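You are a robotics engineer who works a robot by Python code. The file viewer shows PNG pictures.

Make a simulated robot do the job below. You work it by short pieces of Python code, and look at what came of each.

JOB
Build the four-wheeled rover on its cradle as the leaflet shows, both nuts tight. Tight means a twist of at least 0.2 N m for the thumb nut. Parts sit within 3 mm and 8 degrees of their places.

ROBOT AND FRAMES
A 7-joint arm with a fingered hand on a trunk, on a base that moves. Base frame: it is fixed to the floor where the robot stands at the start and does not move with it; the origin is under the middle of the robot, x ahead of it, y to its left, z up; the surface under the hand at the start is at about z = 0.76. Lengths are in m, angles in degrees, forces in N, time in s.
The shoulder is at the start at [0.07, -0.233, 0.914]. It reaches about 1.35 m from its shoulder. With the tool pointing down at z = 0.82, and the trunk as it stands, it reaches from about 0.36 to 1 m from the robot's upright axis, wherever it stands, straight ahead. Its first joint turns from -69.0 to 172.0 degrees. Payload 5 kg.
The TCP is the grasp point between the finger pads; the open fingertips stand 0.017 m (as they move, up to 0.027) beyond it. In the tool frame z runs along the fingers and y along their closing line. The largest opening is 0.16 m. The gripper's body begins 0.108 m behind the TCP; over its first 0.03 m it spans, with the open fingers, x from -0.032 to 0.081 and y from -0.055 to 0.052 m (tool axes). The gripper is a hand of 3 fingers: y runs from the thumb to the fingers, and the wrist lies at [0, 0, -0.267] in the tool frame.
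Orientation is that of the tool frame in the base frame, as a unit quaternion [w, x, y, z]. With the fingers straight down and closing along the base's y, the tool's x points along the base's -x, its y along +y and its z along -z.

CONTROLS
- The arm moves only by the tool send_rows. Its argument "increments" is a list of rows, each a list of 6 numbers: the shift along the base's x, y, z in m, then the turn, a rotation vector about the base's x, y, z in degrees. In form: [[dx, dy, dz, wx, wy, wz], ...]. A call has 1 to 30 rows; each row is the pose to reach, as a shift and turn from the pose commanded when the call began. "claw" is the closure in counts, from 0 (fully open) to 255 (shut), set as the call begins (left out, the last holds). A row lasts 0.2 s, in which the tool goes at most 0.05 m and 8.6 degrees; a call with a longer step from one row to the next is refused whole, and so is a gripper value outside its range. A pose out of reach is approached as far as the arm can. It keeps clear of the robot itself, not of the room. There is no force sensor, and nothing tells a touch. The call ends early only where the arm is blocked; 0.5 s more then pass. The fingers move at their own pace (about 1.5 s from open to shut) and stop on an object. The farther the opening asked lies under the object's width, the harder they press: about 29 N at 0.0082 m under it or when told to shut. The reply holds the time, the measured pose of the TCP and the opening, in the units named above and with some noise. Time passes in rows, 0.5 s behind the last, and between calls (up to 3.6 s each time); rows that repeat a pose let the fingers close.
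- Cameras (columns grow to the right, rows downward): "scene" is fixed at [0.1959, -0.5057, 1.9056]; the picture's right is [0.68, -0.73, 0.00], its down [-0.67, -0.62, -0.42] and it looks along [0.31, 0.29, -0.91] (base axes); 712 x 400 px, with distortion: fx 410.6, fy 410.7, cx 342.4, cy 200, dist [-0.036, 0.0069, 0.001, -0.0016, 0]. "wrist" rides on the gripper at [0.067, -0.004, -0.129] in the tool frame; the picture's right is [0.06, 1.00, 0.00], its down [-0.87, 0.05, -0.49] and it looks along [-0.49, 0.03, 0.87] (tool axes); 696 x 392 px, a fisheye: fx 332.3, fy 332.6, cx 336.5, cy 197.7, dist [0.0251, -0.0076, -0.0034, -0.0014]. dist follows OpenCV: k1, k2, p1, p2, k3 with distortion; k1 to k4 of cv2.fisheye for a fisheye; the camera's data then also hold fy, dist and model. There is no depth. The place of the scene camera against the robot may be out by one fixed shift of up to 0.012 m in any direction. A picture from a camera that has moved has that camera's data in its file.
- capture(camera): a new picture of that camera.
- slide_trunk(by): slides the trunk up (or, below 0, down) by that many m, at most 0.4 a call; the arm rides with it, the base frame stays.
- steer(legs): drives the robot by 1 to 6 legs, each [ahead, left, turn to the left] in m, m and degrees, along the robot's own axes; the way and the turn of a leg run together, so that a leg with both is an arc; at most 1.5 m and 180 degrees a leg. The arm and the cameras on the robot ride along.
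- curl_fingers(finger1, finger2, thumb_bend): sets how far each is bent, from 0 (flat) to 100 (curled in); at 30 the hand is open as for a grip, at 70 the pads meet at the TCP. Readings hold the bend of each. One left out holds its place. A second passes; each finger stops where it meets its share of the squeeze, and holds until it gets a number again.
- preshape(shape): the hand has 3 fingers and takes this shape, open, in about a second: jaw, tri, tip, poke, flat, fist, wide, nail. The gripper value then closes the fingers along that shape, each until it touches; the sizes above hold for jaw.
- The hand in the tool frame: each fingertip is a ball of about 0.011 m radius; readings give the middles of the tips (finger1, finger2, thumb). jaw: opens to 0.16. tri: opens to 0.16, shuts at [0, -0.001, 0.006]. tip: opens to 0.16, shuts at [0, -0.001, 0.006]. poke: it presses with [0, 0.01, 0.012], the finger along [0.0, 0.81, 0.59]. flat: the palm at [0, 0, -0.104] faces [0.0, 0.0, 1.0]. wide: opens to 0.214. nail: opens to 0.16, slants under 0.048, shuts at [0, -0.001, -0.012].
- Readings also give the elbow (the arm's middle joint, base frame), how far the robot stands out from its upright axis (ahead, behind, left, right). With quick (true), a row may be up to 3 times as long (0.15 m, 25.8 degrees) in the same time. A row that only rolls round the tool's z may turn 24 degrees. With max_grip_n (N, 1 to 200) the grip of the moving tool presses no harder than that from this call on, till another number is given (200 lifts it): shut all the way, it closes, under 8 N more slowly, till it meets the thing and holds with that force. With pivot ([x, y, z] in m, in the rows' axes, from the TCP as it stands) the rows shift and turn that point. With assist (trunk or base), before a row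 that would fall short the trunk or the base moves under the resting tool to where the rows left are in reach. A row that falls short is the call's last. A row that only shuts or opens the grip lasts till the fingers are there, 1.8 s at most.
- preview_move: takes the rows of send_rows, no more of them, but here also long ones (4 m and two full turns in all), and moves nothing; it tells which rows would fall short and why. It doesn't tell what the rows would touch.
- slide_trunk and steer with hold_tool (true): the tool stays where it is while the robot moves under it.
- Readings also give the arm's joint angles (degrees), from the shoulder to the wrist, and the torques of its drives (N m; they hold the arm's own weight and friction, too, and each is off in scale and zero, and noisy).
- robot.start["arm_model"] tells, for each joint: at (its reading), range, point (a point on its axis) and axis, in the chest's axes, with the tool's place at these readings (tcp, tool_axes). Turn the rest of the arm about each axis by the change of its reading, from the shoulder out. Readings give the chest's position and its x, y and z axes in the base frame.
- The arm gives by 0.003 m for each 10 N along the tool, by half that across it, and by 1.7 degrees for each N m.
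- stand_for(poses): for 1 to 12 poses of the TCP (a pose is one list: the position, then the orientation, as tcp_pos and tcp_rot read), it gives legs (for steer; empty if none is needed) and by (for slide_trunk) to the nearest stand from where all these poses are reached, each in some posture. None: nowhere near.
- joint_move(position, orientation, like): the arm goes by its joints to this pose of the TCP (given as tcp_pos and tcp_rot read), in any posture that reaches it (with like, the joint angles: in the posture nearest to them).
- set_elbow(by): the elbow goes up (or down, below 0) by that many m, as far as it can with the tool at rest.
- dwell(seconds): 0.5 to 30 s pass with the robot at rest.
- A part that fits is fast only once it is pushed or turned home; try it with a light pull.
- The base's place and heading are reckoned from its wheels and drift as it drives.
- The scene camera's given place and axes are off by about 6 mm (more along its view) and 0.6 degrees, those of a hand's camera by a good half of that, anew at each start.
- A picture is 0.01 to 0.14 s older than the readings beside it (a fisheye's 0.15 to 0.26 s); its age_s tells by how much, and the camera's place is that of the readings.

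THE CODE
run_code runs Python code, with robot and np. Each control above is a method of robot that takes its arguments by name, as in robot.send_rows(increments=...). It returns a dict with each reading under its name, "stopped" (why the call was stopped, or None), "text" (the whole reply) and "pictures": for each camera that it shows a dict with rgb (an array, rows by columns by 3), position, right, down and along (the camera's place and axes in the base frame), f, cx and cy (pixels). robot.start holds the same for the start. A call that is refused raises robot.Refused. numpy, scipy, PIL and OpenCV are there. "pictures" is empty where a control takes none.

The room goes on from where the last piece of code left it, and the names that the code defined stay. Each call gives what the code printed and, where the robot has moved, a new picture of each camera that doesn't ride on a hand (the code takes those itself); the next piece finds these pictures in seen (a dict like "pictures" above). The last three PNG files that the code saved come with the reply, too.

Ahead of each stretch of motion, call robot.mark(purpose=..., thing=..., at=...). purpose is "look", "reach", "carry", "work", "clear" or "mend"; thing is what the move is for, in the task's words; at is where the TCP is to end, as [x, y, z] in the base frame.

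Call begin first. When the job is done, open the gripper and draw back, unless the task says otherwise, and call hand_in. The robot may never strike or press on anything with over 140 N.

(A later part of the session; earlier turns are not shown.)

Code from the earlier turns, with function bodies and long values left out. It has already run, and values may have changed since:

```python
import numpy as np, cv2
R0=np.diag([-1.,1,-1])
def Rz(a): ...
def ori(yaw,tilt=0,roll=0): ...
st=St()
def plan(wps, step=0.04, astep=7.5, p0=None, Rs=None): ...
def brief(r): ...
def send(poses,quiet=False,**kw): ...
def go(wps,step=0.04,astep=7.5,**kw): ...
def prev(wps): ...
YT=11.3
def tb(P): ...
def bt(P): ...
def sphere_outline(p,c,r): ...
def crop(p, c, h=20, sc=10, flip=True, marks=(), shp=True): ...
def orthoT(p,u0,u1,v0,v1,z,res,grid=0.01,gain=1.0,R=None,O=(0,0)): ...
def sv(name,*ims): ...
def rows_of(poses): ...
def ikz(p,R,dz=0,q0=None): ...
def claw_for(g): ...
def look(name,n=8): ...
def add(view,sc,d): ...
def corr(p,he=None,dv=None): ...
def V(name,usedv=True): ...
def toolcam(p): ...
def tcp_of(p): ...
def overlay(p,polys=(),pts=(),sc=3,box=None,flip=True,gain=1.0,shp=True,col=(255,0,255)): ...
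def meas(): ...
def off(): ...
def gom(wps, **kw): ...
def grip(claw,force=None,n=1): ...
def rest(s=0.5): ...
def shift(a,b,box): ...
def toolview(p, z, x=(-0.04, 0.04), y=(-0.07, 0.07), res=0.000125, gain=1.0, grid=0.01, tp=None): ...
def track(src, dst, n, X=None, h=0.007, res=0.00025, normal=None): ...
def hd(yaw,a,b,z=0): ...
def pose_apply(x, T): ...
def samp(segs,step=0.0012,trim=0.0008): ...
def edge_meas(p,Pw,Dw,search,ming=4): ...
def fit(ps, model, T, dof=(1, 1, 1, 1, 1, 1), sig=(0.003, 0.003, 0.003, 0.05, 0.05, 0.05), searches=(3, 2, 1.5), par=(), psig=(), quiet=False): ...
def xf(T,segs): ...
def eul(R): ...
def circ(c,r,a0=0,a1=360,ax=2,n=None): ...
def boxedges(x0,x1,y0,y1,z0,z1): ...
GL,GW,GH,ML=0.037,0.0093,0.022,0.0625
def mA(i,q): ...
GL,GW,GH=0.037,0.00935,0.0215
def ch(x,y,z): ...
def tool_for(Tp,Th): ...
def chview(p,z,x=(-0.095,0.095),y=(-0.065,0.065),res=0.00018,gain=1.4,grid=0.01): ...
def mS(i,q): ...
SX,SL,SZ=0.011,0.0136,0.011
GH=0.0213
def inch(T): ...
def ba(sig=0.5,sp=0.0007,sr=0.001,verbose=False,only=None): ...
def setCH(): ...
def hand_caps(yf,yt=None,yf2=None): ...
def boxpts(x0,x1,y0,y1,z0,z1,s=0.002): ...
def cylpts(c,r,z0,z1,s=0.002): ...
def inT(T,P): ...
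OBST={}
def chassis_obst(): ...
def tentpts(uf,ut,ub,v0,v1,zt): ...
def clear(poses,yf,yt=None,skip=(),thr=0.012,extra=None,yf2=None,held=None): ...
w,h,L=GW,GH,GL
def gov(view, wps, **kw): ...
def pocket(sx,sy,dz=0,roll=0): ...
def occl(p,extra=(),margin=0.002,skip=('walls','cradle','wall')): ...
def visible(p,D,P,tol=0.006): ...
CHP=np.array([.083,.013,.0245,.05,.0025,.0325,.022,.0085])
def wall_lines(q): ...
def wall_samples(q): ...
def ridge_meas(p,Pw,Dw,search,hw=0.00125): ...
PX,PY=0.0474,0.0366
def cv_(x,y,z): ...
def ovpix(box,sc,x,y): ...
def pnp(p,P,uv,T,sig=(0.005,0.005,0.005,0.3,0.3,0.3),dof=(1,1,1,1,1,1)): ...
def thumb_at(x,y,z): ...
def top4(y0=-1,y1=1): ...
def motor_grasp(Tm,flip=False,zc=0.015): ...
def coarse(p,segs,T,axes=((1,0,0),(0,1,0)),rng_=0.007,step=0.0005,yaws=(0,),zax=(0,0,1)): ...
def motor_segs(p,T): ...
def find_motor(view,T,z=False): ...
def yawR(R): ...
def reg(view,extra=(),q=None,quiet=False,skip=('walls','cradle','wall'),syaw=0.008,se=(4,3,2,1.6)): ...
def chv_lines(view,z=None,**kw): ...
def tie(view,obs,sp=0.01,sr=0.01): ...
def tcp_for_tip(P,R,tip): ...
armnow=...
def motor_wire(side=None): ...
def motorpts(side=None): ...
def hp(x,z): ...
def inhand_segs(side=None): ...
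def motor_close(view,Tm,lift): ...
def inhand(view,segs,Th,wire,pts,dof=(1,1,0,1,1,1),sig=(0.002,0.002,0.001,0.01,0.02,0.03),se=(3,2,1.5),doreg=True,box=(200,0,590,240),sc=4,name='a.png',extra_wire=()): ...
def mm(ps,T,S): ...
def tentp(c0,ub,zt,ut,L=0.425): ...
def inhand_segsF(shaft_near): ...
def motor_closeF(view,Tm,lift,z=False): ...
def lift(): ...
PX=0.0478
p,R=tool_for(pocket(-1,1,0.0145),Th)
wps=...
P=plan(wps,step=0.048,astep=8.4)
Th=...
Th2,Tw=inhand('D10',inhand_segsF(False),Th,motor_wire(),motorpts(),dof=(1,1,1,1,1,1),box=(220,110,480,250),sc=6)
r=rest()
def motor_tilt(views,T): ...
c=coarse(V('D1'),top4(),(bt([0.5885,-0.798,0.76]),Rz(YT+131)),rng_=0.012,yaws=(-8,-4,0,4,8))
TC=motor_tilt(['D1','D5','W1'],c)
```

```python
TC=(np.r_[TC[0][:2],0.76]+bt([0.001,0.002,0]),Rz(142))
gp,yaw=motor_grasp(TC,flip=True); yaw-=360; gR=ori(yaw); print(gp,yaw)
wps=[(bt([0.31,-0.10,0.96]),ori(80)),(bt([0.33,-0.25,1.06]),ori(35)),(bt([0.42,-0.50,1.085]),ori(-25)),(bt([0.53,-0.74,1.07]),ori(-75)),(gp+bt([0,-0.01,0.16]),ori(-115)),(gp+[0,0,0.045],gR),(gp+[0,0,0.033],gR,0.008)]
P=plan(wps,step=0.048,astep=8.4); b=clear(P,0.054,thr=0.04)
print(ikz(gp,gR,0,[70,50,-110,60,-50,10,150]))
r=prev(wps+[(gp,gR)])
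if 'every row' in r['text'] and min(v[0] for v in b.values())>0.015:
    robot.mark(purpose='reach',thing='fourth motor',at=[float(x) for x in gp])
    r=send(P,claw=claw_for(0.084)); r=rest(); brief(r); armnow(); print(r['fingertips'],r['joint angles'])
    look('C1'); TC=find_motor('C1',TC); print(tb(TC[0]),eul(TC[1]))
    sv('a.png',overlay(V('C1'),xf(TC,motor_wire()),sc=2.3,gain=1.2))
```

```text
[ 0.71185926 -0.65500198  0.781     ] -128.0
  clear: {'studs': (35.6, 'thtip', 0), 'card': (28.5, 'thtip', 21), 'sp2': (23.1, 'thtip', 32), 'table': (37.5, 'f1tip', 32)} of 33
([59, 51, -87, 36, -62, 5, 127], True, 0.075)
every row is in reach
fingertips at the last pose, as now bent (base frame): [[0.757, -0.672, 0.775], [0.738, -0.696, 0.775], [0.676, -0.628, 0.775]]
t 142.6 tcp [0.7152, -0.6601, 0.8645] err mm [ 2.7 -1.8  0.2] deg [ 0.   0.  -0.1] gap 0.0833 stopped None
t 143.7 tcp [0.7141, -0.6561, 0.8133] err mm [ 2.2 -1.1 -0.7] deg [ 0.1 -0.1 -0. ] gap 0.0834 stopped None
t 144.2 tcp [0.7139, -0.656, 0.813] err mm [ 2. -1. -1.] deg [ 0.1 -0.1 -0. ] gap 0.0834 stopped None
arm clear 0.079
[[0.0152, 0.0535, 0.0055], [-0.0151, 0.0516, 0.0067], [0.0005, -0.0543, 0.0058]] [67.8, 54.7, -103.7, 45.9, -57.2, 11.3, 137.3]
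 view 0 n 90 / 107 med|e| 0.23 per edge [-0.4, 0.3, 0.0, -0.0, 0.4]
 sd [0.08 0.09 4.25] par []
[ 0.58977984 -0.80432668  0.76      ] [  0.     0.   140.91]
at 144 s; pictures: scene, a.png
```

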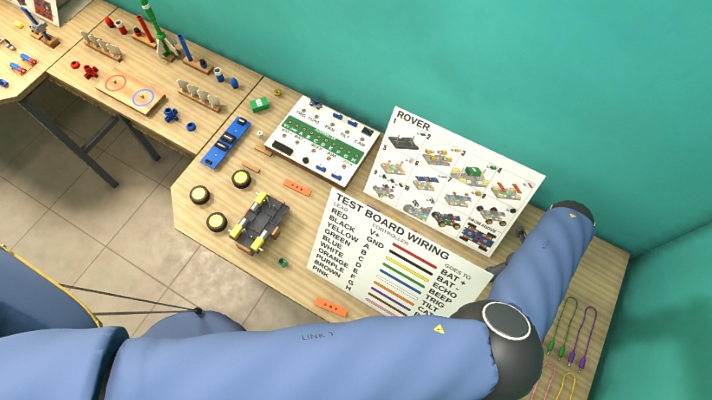

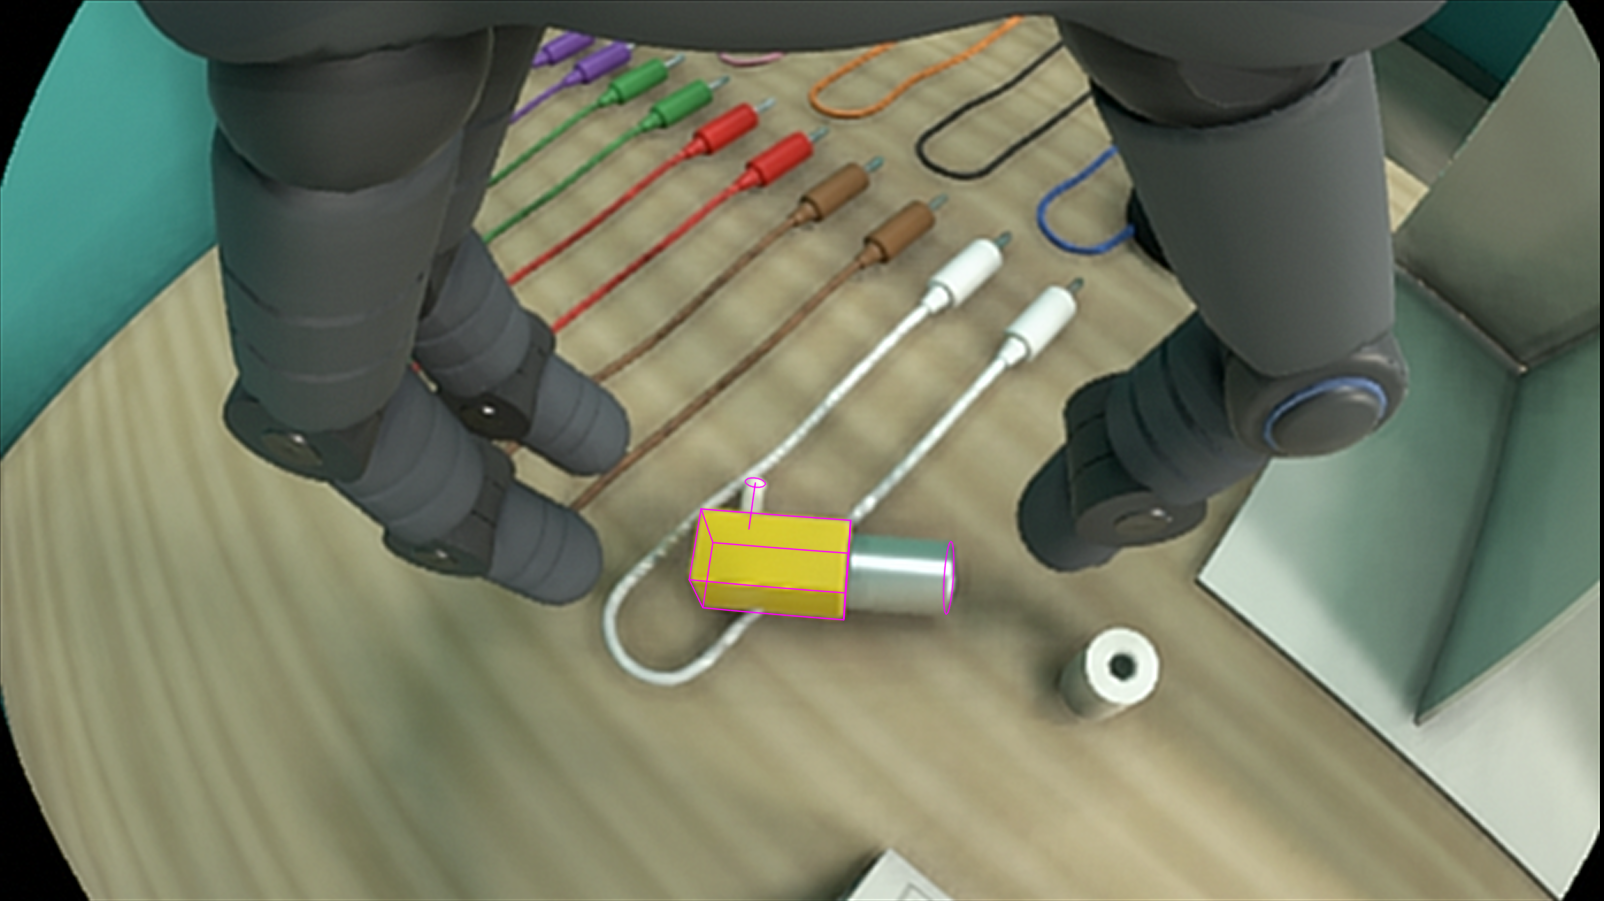

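```python
gp,yaw=motor_grasp(TC,flip=True,zc=0.0155); gR=ori(yaw)
gov('C1',[(gp+[0,0,0.024],gR,0.006),(gp,None,0.007)])
def lift():
    robot.mark(purpose='carry',thing='fourth motor to its pocket (far right)',at=[float(x) for x in ch(PX,-PY,0.026)])
    r=go([(st.p+[0,0,0.008],None,0.004),(st.p+[0,0,0.035],None,0.009)]); print(r['fingertips'])
Th=motor_closeF('C2',TC,lift)
if Th is not None: sv('c.png',overlay(V('C2h'),sc=2))
```

```text
t 146.2 tcp [0.7088, -0.6556, 0.7804] err mm [-0.4 -1.7 -0.7] deg [ 0.1 -0.1 -0.3] gap 0.0834 stopped None
 view 0 n 75 / 107 med|e| 0.26 per edge [-0.3, 0.4, 0.2, -0.1, 0.9]
 sd [0.07 0.08 3.96] par []
motor in tool [ 2.5 32.4 20. ] [-0.08 -0.05  0.22] can end [  2.7 -30.2   9.1]
at 146 s; pictures: scene, a.png
```

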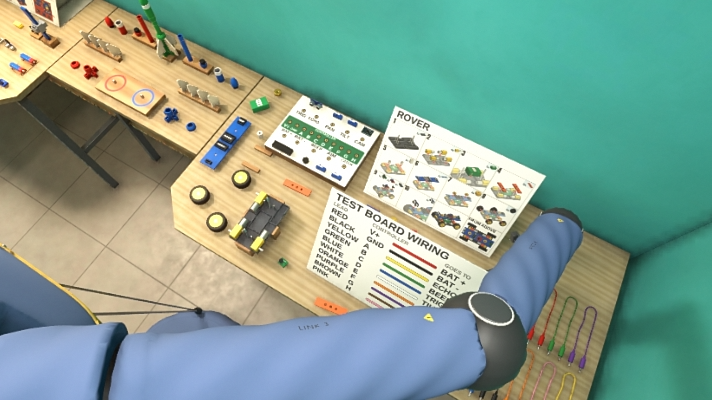

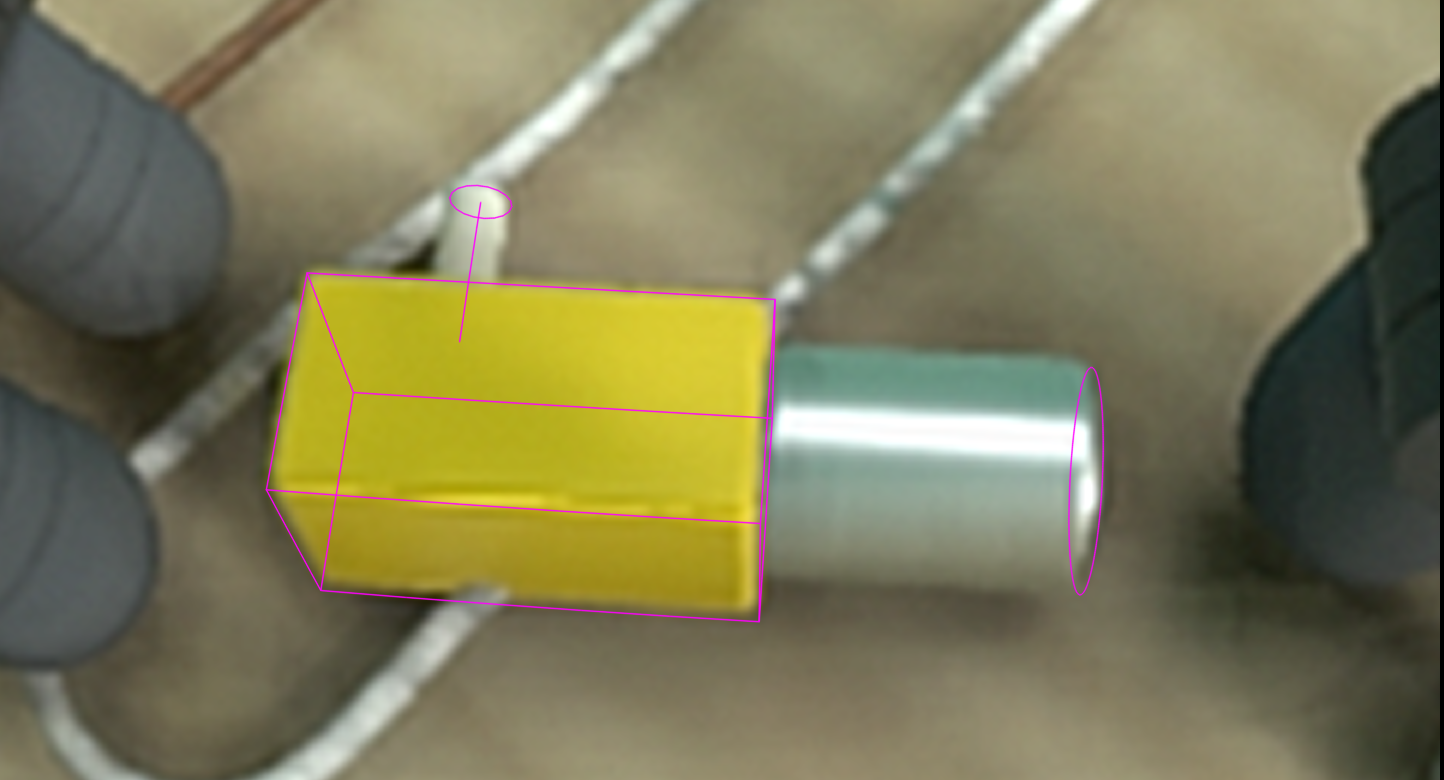

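```python
go([(st.p+st.R@[0.0018,0,0],None,0.002)])
Th=motor_closeF('C3',TC,lift)
if Th is not None: sv('c.png',overlay(V('C3h'),sc=2))
```

```text
t 146.7 tcp [0.7112, -0.6523, 0.7808] err mm [ 0.9  0.2 -0.3] deg [ 0.1 -0.1 -0.3] gap 0.0834 stopped None
 view 0 n 70 / 107 med|e| 0.24 per edge [-0.3, 0.4, 0.1, -0.2, None]
 sd [0.08 0.09 4.39] par []
motor in tool [ 2.9 32.9 20.1] [-0.07 -0.13  0.03] can end [  3.  -29.6   9.2]
at 147 s; pictures: scene, a.png
```

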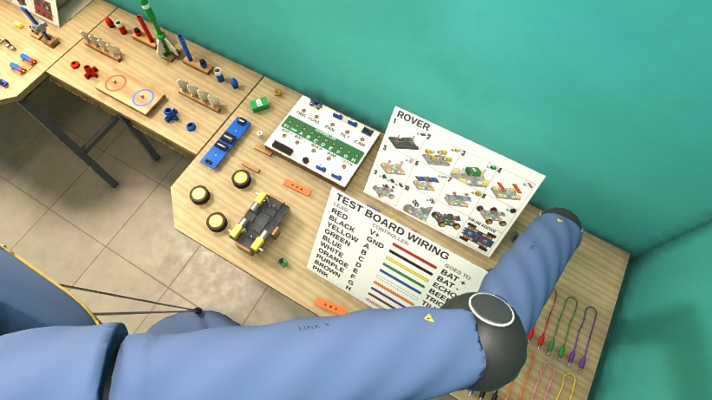

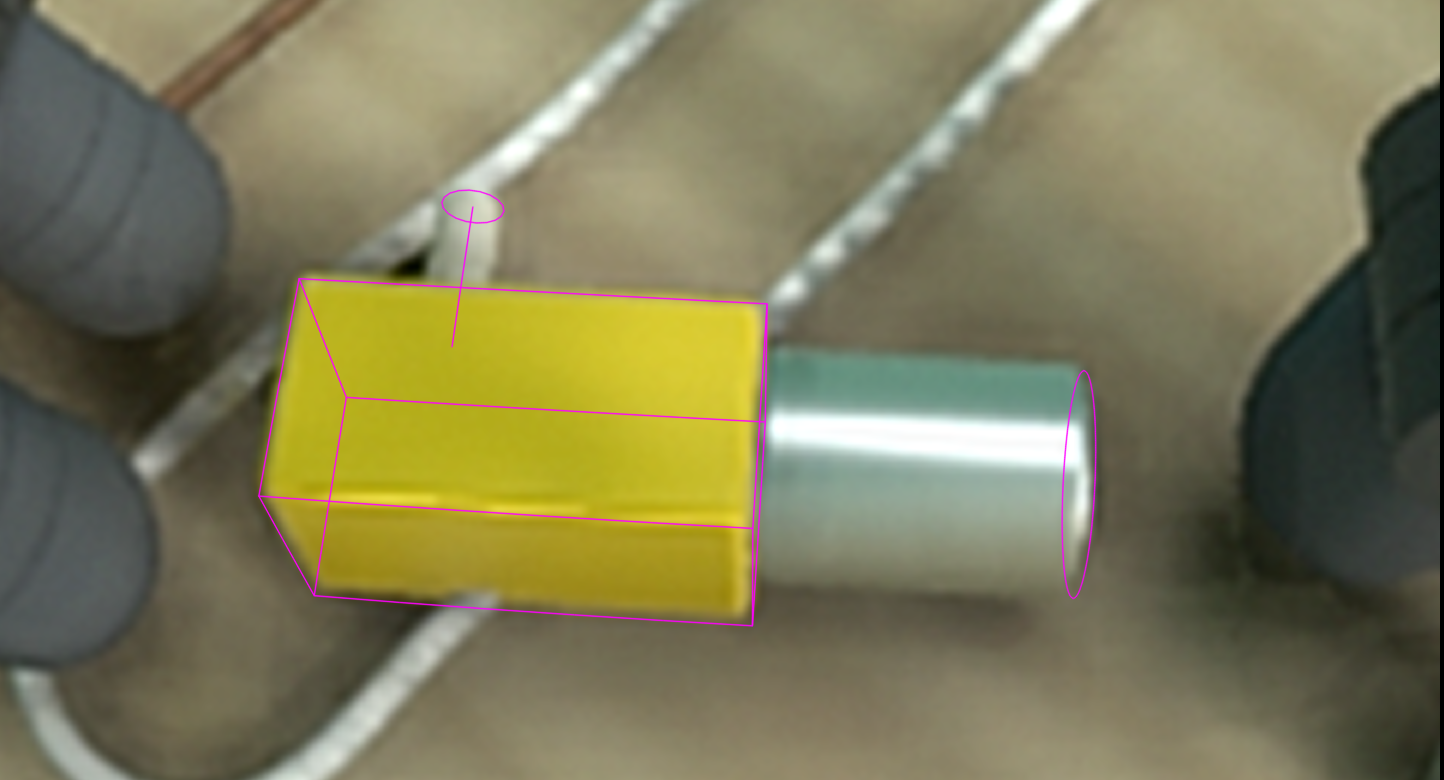

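```python
brief(rest())
Th=motor_closeF('C4',TC,lift)
if Th is not None: sv('c.png',overlay(V('C4h'),sc=2))
```

```text
t 147.2 tcp [0.7111, -0.6524, 0.7808] err mm [ 0.8  0.1 -0.3] deg [ 0.1 -0.1 -0.3] gap 0.0834 stopped None
 view 0 n 75 / 107 med|e| 0.29 per edge [-0.5, 0.3, 0.2, -0.2, 1.0]
 sd [0.08 0.08 4.28] par []
motor in tool [ 1.  33.6 20.1] [-0.07 -0.13  0.57] can end [  1.6 -28.9   9.2]
t 148.5 tcp [0.7111, -0.6525, 0.7807] err mm [ 0.8 -0.  -0.4] deg [ 0.1 -0.1 -0.3] gap 0.0568 stopped None
   tips [[0.0149, 0.0399, 0.0061], [-0.0147, 0.0369, 0.0055], [0.0007, -0.0389, 0.0044]] bend [55.0, 57.0, 56.0]
t 150.0 tcp [0.7099, -0.6541, 0.817] err mm [-0.4 -1.6  0.9] deg [ 0.1 -0.1 -0.3] gap 0.055 stopped None
[[0.0151, 0.0407, 0.006], [-0.015, 0.035, 0.0063], [0.0007, -0.0388, 0.0036]]
 view 0 n 136 / 147 med|e| 0.17 per edge [-0.1, 0.0, 0.0, 0.1, -0.0, -0.1, -0.4, 0.1, None, 0.2]
 sd [0.15 0.15 0.29 7.57 3.99 3.64] par []
[ 1.7 34.2 20.1] [-0.   -2.28 -1.57]
at 150 s; pictures: scene, a.png, b.png, c.png
```

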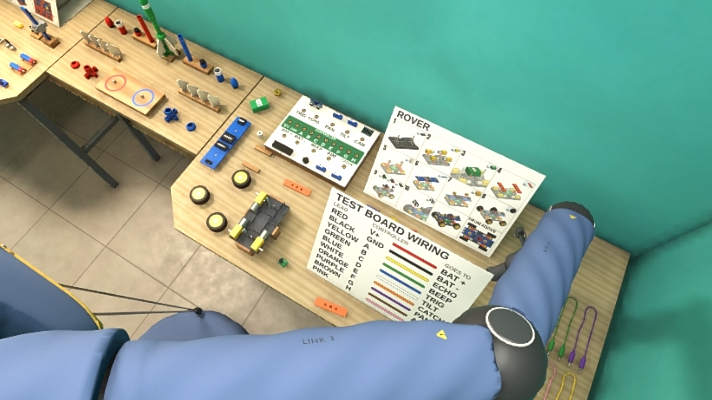

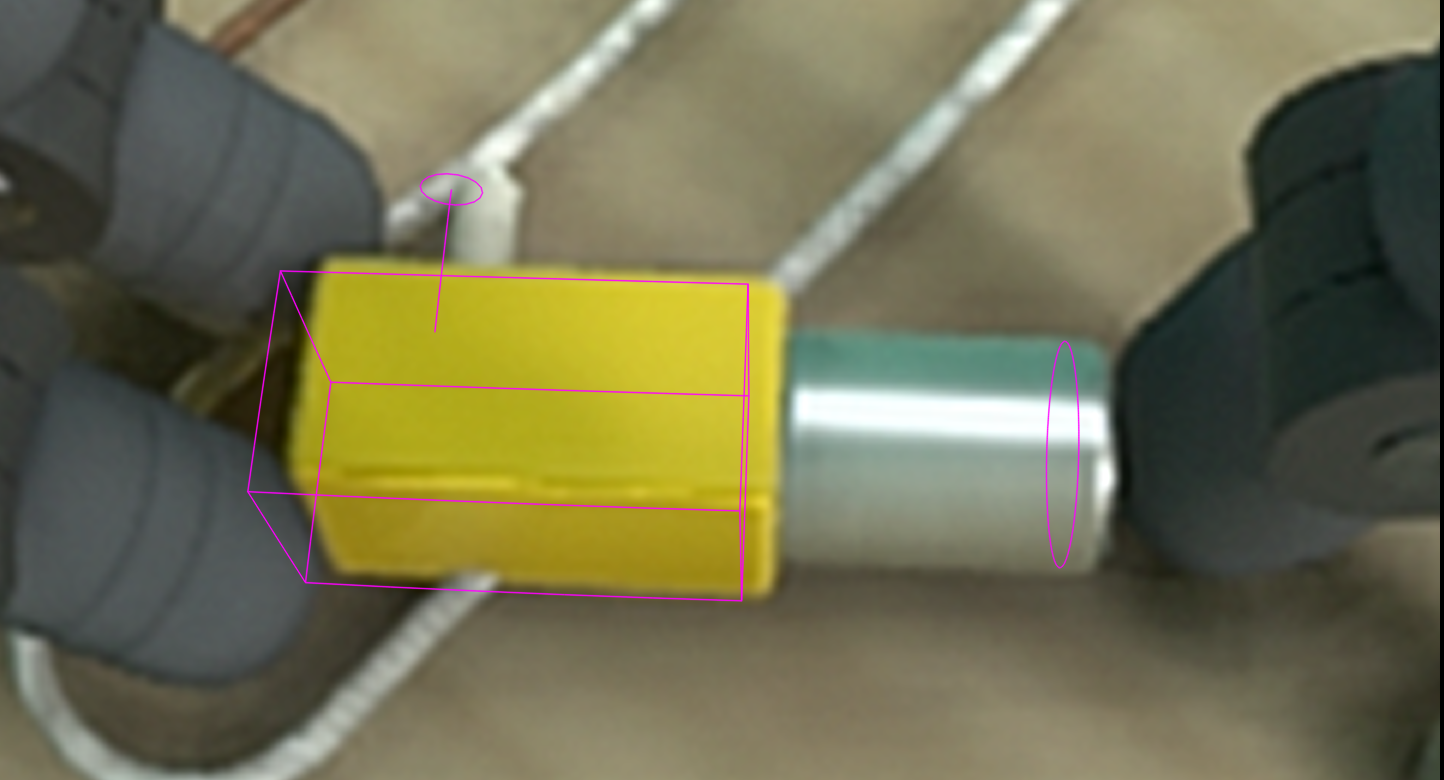

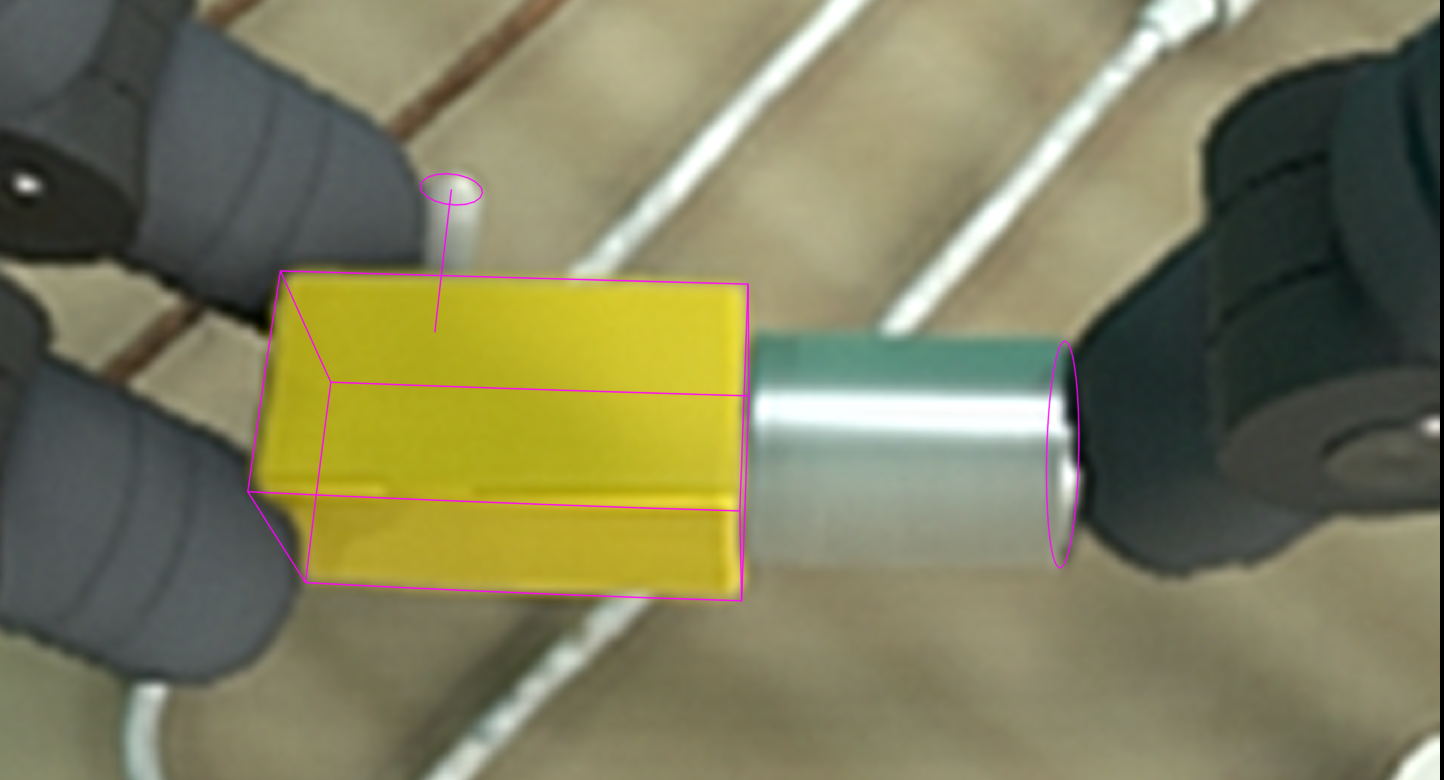

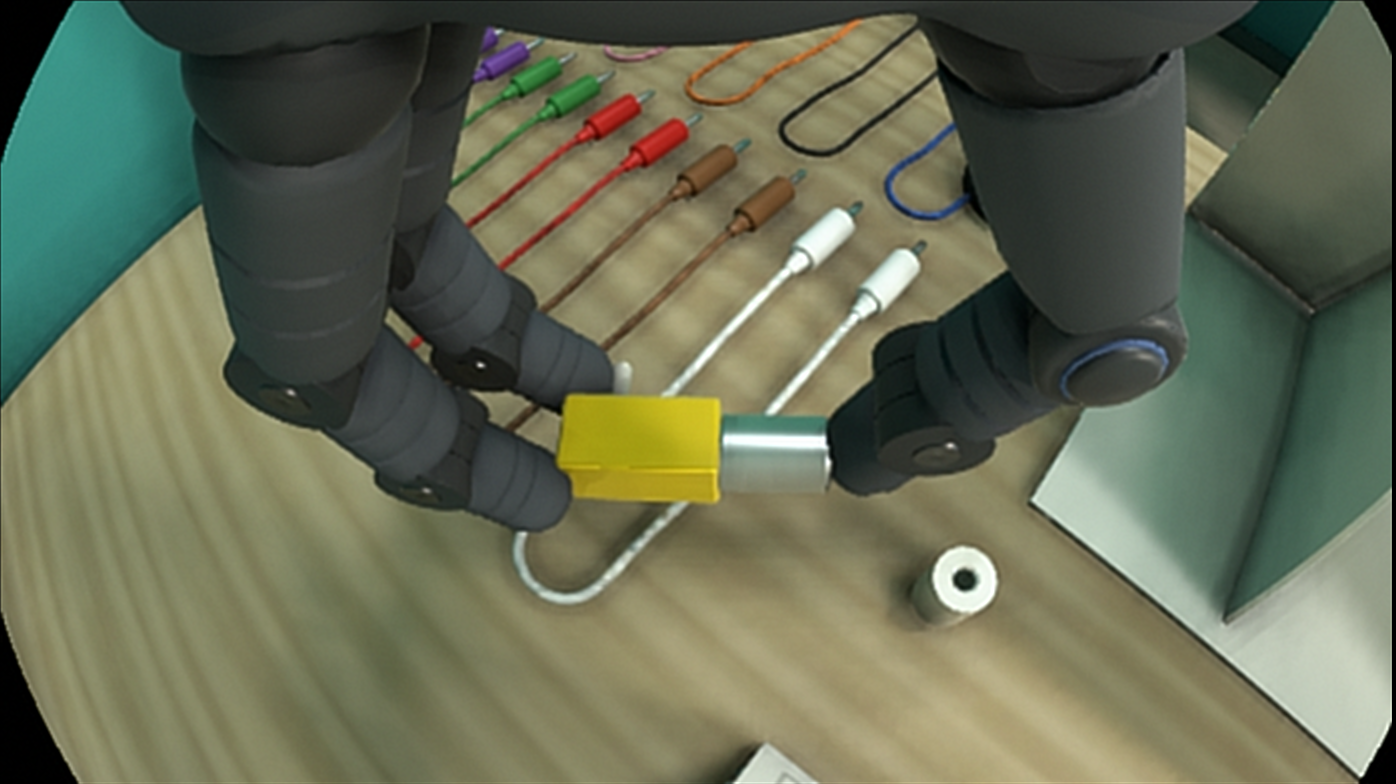

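```python
p,R=tool_for(pocket(1,-1,0.0145),Th); print(inch((p,R@R0.T)))
wps=[(bt([0.575,-0.76,0.87]),ori(-120)),(bt([0.575,-0.65,0.915]),ori(-105)),(bt([0.575,-0.25,0.925]),ori(-80)),(bt([0.48,-0.17,0.915]),ori(-76)),(p+cv_(15,-8,60),R),(p+[0,0,0.035],R),(p+[0,0,0.008],R,0.016),(p,R,0.008)]
P=plan(wps,step=0.048,astep=8.4);b=clear(P,0.0407,0.039,yf2=0.035,held=inT(Th,motorpts()),thr=0.035)
r=prev(wps)
if 'every row' in r['text']:
    r=send(P); r=rest(); brief(r); print(r['fingertips'],r['joint angles'])
    look('C5'); Th,Tw=inhand('C5',inhand_segsF(False),Th,motor_wire(),motorpts(),box=(120,0,520,240),sc=4); print('target',inch(pocket(1,-1)))
```

```text
(array([ 44.8, -38.2,  34.5]), array([-7.000e-02,  2.280e+00, -9.157e+01]))
  clear: {'studs': (24.3, 'held', 19), 'pins': (9.3, 'held', 21), 'walls': (6.0, 'held', 22), 'cradle': (11.4, 'held', 22), 'motNR': (11.7, 'thtip', 22)} of 23
every row is in reach
fingertips at the last pose, as now bent (base frame): [[0.443, -0.042, 0.829], [0.443, -0.073, 0.828], [0.369, -0.072, 0.831]]
t 155.7 tcp [0.406, -0.0665, 0.8345] err mm [ 0.4 -2.9 -0.7] deg [0. 0. 0.] gap 0.0548 stopped None
t 156.2 tcp [0.406, -0.0666, 0.8345] err mm [ 0.4 -3.  -0.7] deg [0. 0. 0.] gap 0.0548 stopped None
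[[0.0151, 0.0407, 0.006], [-0.015, 0.035, 0.0063], [0.0007, -0.0388, 0.0036]] [69.9, 38.5, -108.0, 108.6, -63.0, -23.7, 158.3]
 view 0 n 135 / 147 med|e| 0.23 per edge [-0.1, -0.6, 0.2, 0.1, 0.1, -0.3, 0.5, 0.1, None, 0.9]
 sd [0.09 0.16 6.91 3.79 3.87] par []
 in hand [ 2.7 34.3 20.1] turned [-0.49  1.76 -0.66]
 reg C5 n 92 / 137 med 0.23 dv(ch axes) [ 0.   0.4 -0.3] [0.01 0.   0.   0.13]
 part in chassis (array([ 77.7, -36.2,  14.3]), array([  -1.92,    0.55, -179.1 ])) tcp [ 43.4 -38.9  34.3]
target (array([ 79. , -36.6,   0. ]), array([  0.,   0., 180.]))
at 156 s; pictures: scene, a.png
```

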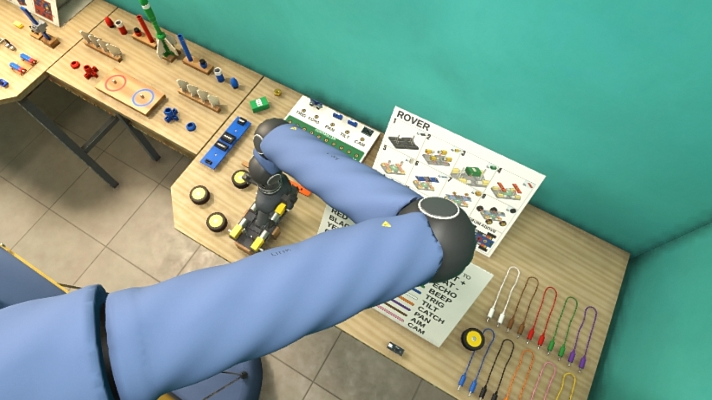

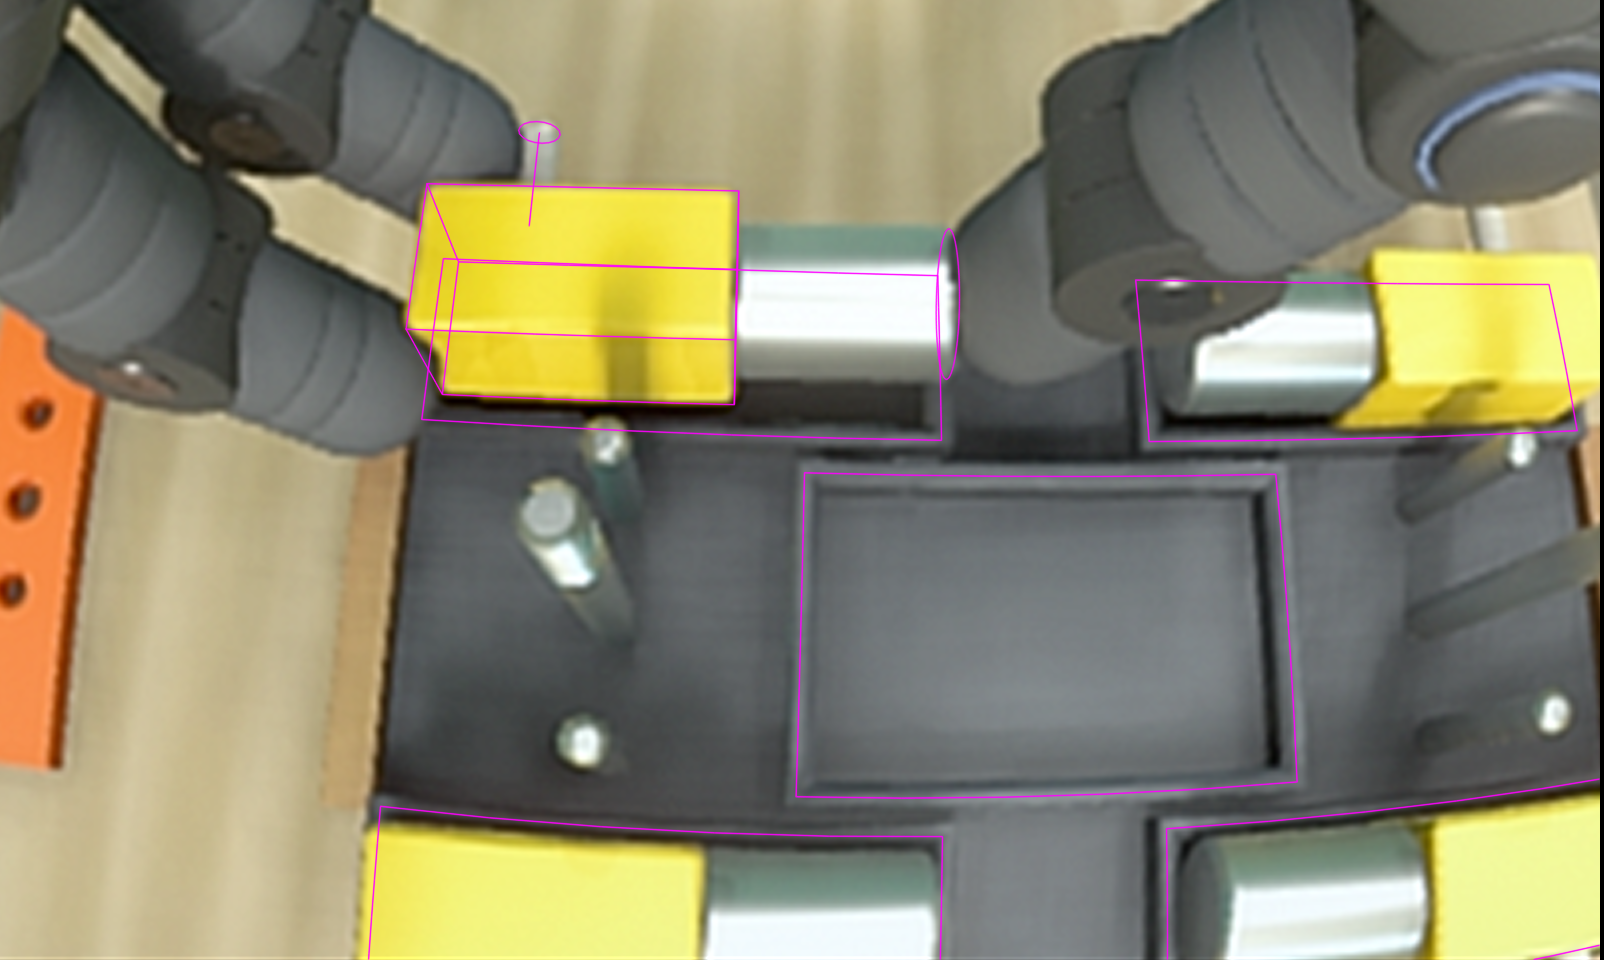

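```python
import inspect
print(st.p, eul(st.R))
print(Th)
```

```text
[ 0.40556228 -0.06362281  0.83522184] [-179.93   -2.28  101.01]
(array([0.0026715 , 0.03425129, 0.02009032]), array([[-0.03853397, -0.9992181 ,  0.00884946],
       [-0.99921233,  0.03844672, -0.00982675],
       [ 0.00947883, -0.00922115, -0.99991256]]))
at 156 s; pictures: none, as the robot has not moved
```

```python
p0=st.p.copy(); Rn=Rz(-0.9)@st.R
robot.mark(purpose="carry",thing="motor (far right) into its pocket",at=list(p0+cv_(1.4,0.1,-9.5)))
go([(p0+cv_(1.4,0.1,-3.5),Rn,0.0035),(p0+cv_(1.4,0.1,-9.5),None,0.0025)])
rest(); look('C6')
Th6,Tw6=inhand('C6',inhand_segsF(False),Th,motor_wire(),motorpts())
```

```text
t 157.6 tcp [0.4062, -0.0632, 0.8292] err mm [-0.7  0.   3.5] deg [ 0.2 -0.4 -0.5] gap 0.0552 stopped None
 view 0 n 136 / 147 med|e| 0.17 per edge [0.1, 0.5, -0.1, -0.2, 0.1, -0.8, -0.2, 0.0, None, 0.7]
 sd [0.09 0.14 6.82 3.74 4.  ] par []
 in hand [ 2.3 34.3 20.1] turned [ 0.35 -0.45 -0.31]
 reg C6 n 90 / 138 med 0.34 dv(ch axes) [-0.4  0.2 -0.8] [ 0.01 -0.   -0.   -0.02]
 part in chassis (array([ 79.7, -36.7,   8.4]), array([ -1.6 ,   0.4 , 179.79])) tcp [ 45.2 -38.3  28.3]
at 158 s; pictures: scene, a.png
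```

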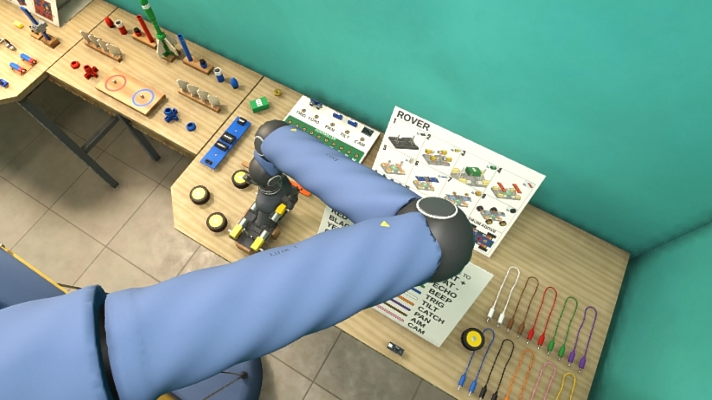

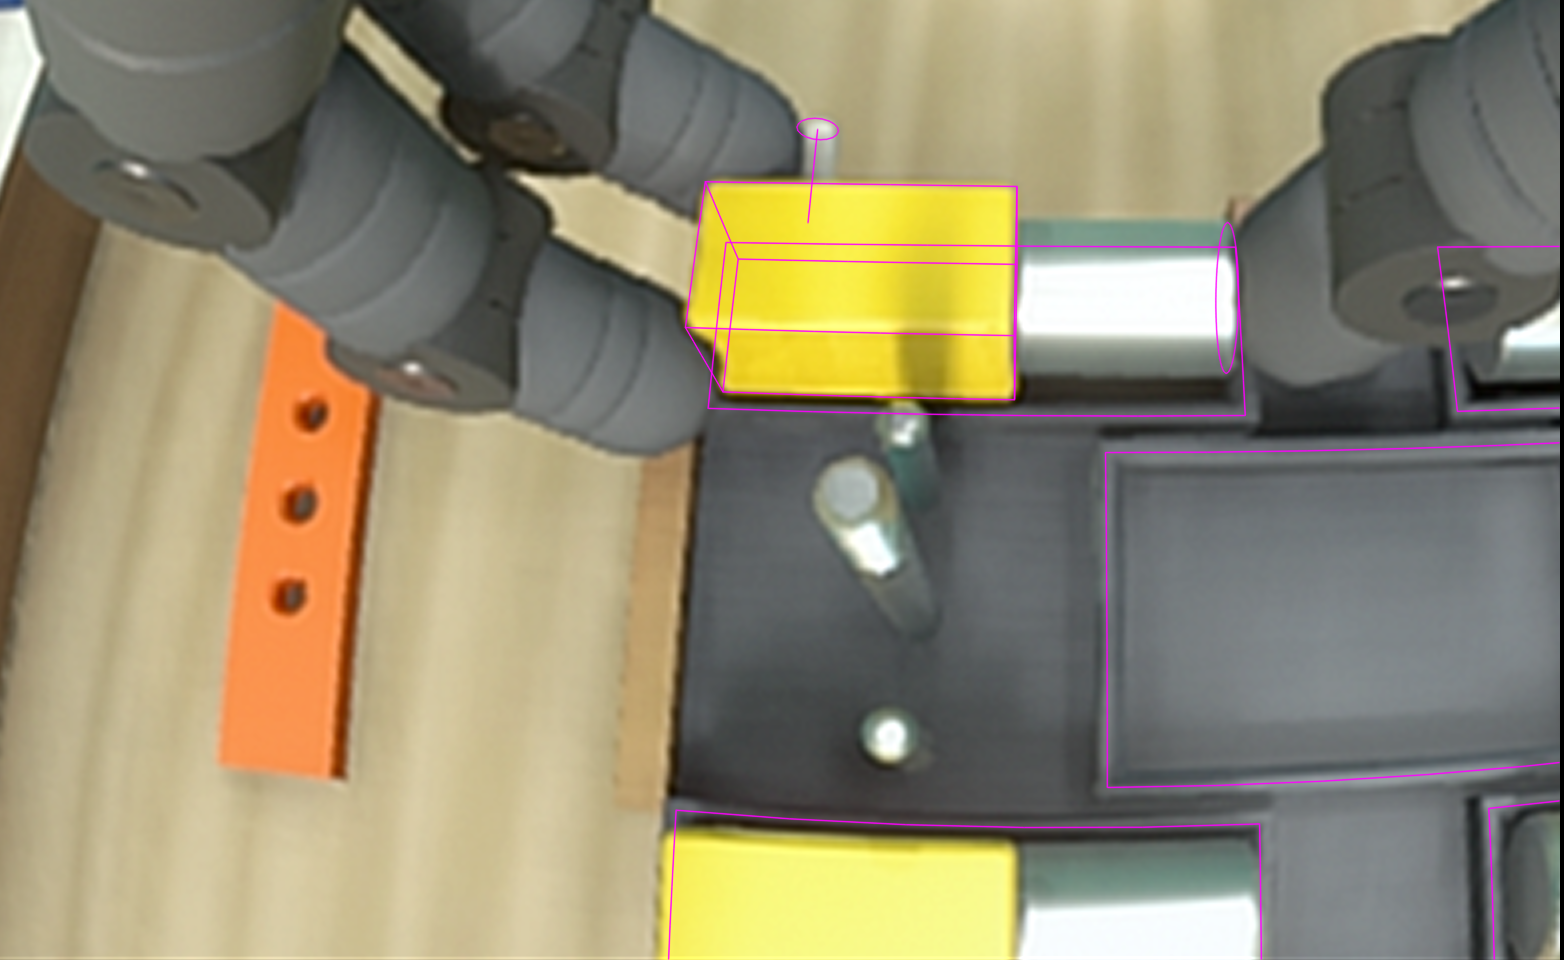

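```python
print(CHP, w,h,L)
for l in st.log[-8:]:
    print(round(l['time'],1) if 'time' in l else '', np.round((np.array(l['tcp_pos'])-l['cp'])*1000,1), np.round(l['cp'],4), l.get('opening'))
print(st.last['fingertips'])
t,Rv=tcp_of(V('C6'))
for k,v in (st.last['fingertips'].items() if isinstance(st.last['fingertips'],dict) else enumerate(st.last['fingertips'])):
    print(k, np.round(st.CH[1].T@(t+Rv@np.array(v)-st.CH[0])*1000,1))
sv('a.png',overlay(V('C6'),[],sc=8,box=(350,20,540,130),gain=2.0))
sv('b.png',overlay(V('C5'),[],sc=8,box=(350,20,540,130),gain=2.0))
```

```text
[0.0826     0.01262805 0.02378329 0.049358   0.0025     0.03267369
 0.0215692  0.00886571] 0.00935 0.0213 0.037
 [ 2.7 -1.8  0.2] [ 0.7125 -0.6583  0.8643] None
 [ 2.2 -1.1 -0.7] [ 0.7119 -0.655   0.814 ] None
 [-0.4 -1.7 -0.7] [ 0.7092 -0.6539  0.7811] None
 [ 0.9  0.2 -0.3] [ 0.7103 -0.6525  0.7811] None
 [ 0.8 -0.  -0.4] [ 0.7103 -0.6525  0.7811] None
 [-0.4 -1.6  0.9] [ 0.7103 -0.6525  0.8161] None
 [ 0.4 -2.9 -0.7] [ 0.4056 -0.0636  0.8352] None
 [-0.7  0.   3.5] [ 0.4069 -0.0632  0.8257] None
[[0.0151, 0.0407, 0.006], [-0.015, 0.035, 0.0063], [0.0007, -0.0388, 0.0036]]
0 [ 86.6 -24.9  23.1]
1 [ 79.5 -54.6  21.4]
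2 [  6.5 -35.6  24.7]
at 158 s; pictures: a.png, b.png
```

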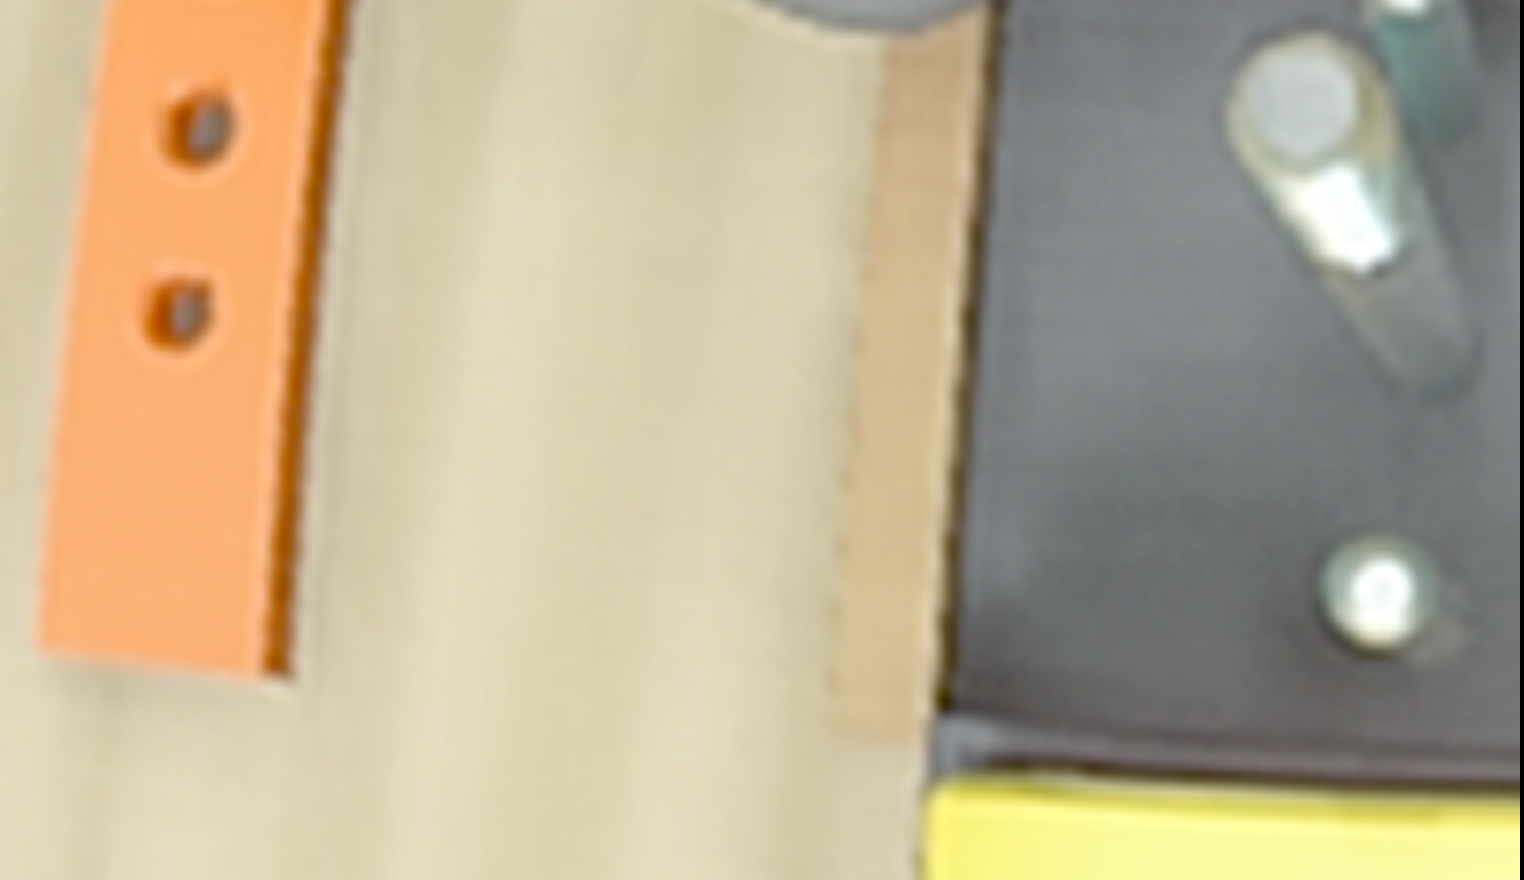

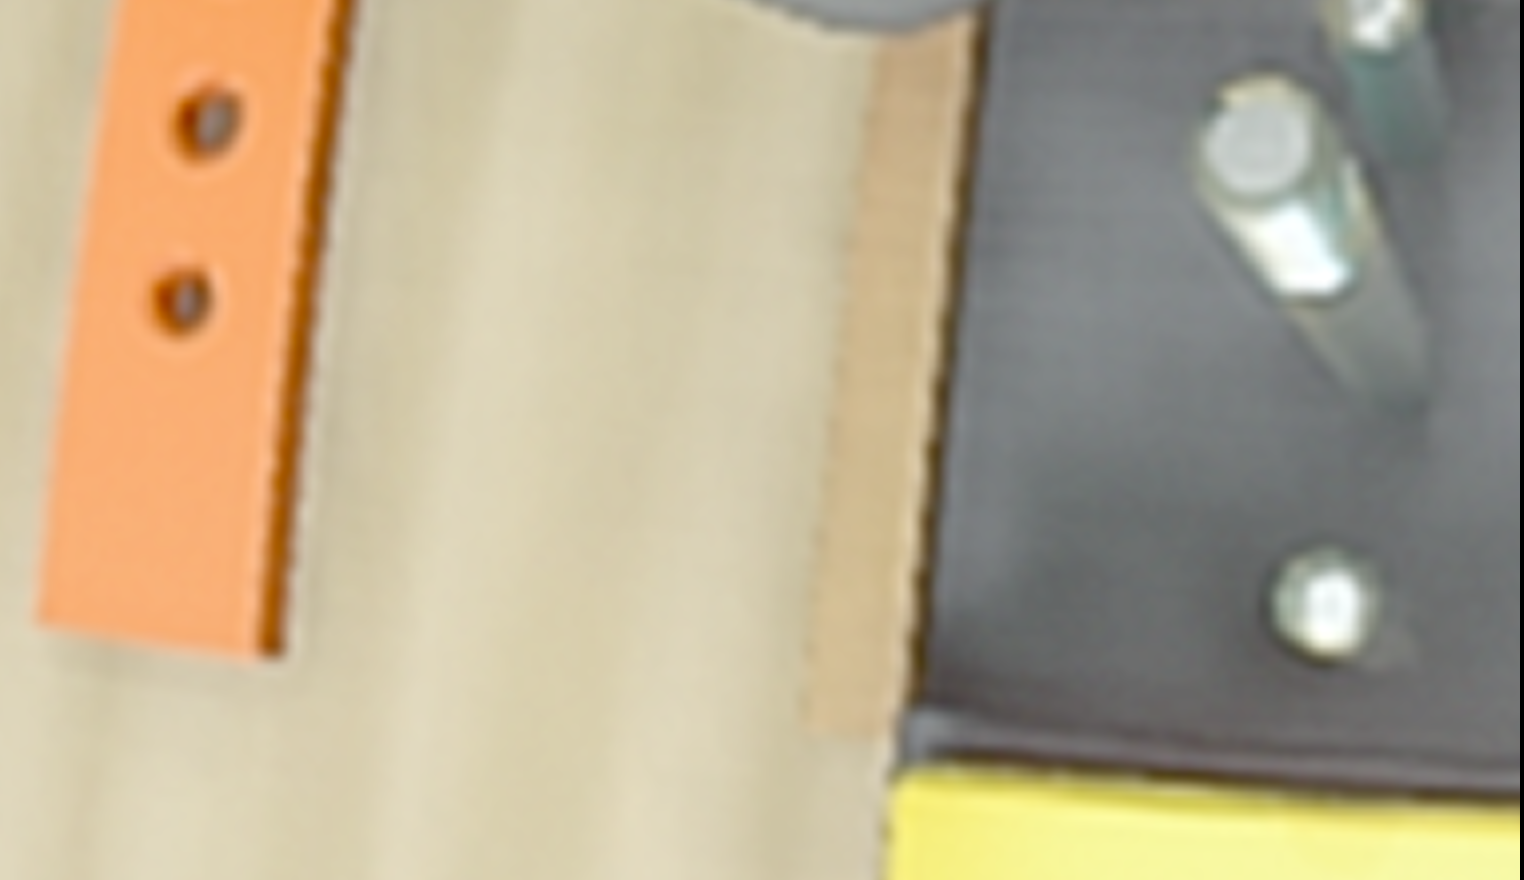

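```python
print(ML,GL,GW,GH,SZ,PX,PY)
sv('a.png',overlay(V('C6'),[],sc=8,box=(255,125,445,210),gain=2.2))
sv('b.png',overlay(V('C6'),xf(Tw6,motor_wire())+xf(st.CH,wall_lines(CHP)),sc=8,box=(255,125,445,210),gain=2.2))
for i in range(3):
    rest(0.5) if False else None
    look('C6b'); inhand('C6b',inhand_segsF(False),Th,motor_wire(),motorpts(),name='c.png',box=(255,125,445,210),sc=8)
```

```text
0.0625 0.037 0.00935 0.0213 0.011 0.0478 0.0366
 view 0 n 134 / 147 med|e| 0.16 per edge [0.1, -0.6, -0.0, 0.0, 0.1, -0.8, -0.1, 0.0, None, 0.7]
 sd [0.09 0.14 6.8  3.72 4.03] par []
 in hand [ 2.3 34.3 20.1] turned [ 0.15 -0.41 -0.44]
 reg C6b n 89 / 138 med 0.24 dv(ch axes) [-0.4  0.2 -0.8] [ 0.01 -0.   -0.   -0.01]
 part in chassis (array([ 79.7, -36.7,   8.4]), array([ -1.63,   0.6 , 179.91])) tcp [ 45.2 -38.2  28.3]
 view 0 n 133 / 147 med|e| 0.18 per edge [0.1, 0.5, -0.0, -0.1, 0.1, -0.7, -0.2, 0.0, None, 0.7]
 sd [0.09 0.14 6.86 3.73 4.05] par []
 in hand [ 2.3 34.3 20.1] turned [ 0.28 -0.42 -0.37]
 reg C6b n 93 / 137 med 0.33 dv(ch axes) [-0.4  0.2 -0.8] [ 0.01 -0.   -0.   -0.05]
 part in chassis (array([ 79.6, -36.7,   8.4]), array([ -1.62,   0.48, 179.81])) tcp [ 45.2 -38.3  28.3]
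 view 0 n 132 / 147 med|e| 0.17 per edge [0.1, -0.7, -0.0, -0.0, 0.1, -0.8, -0.1, 0.0, None, 0.7]
 sd [0.09 0.14 6.83 3.72 4.04] par []
 in hand [ 2.3 34.3 20.1] turned [ 0.2  -0.38 -0.41]
 reg C6b n 92 / 137 med 0.36 dv(ch axes) [-0.4  0.2 -0.8] [ 0.01 -0.   -0.   -0.04]
 part in chassis (array([ 79.7, -36.7,   8.4]), array([ -1.65,   0.56, 179.86])) tcp [ 45.2 -38.3  28.3]
at 158 s; pictures: a.png, b.png, c.png
```

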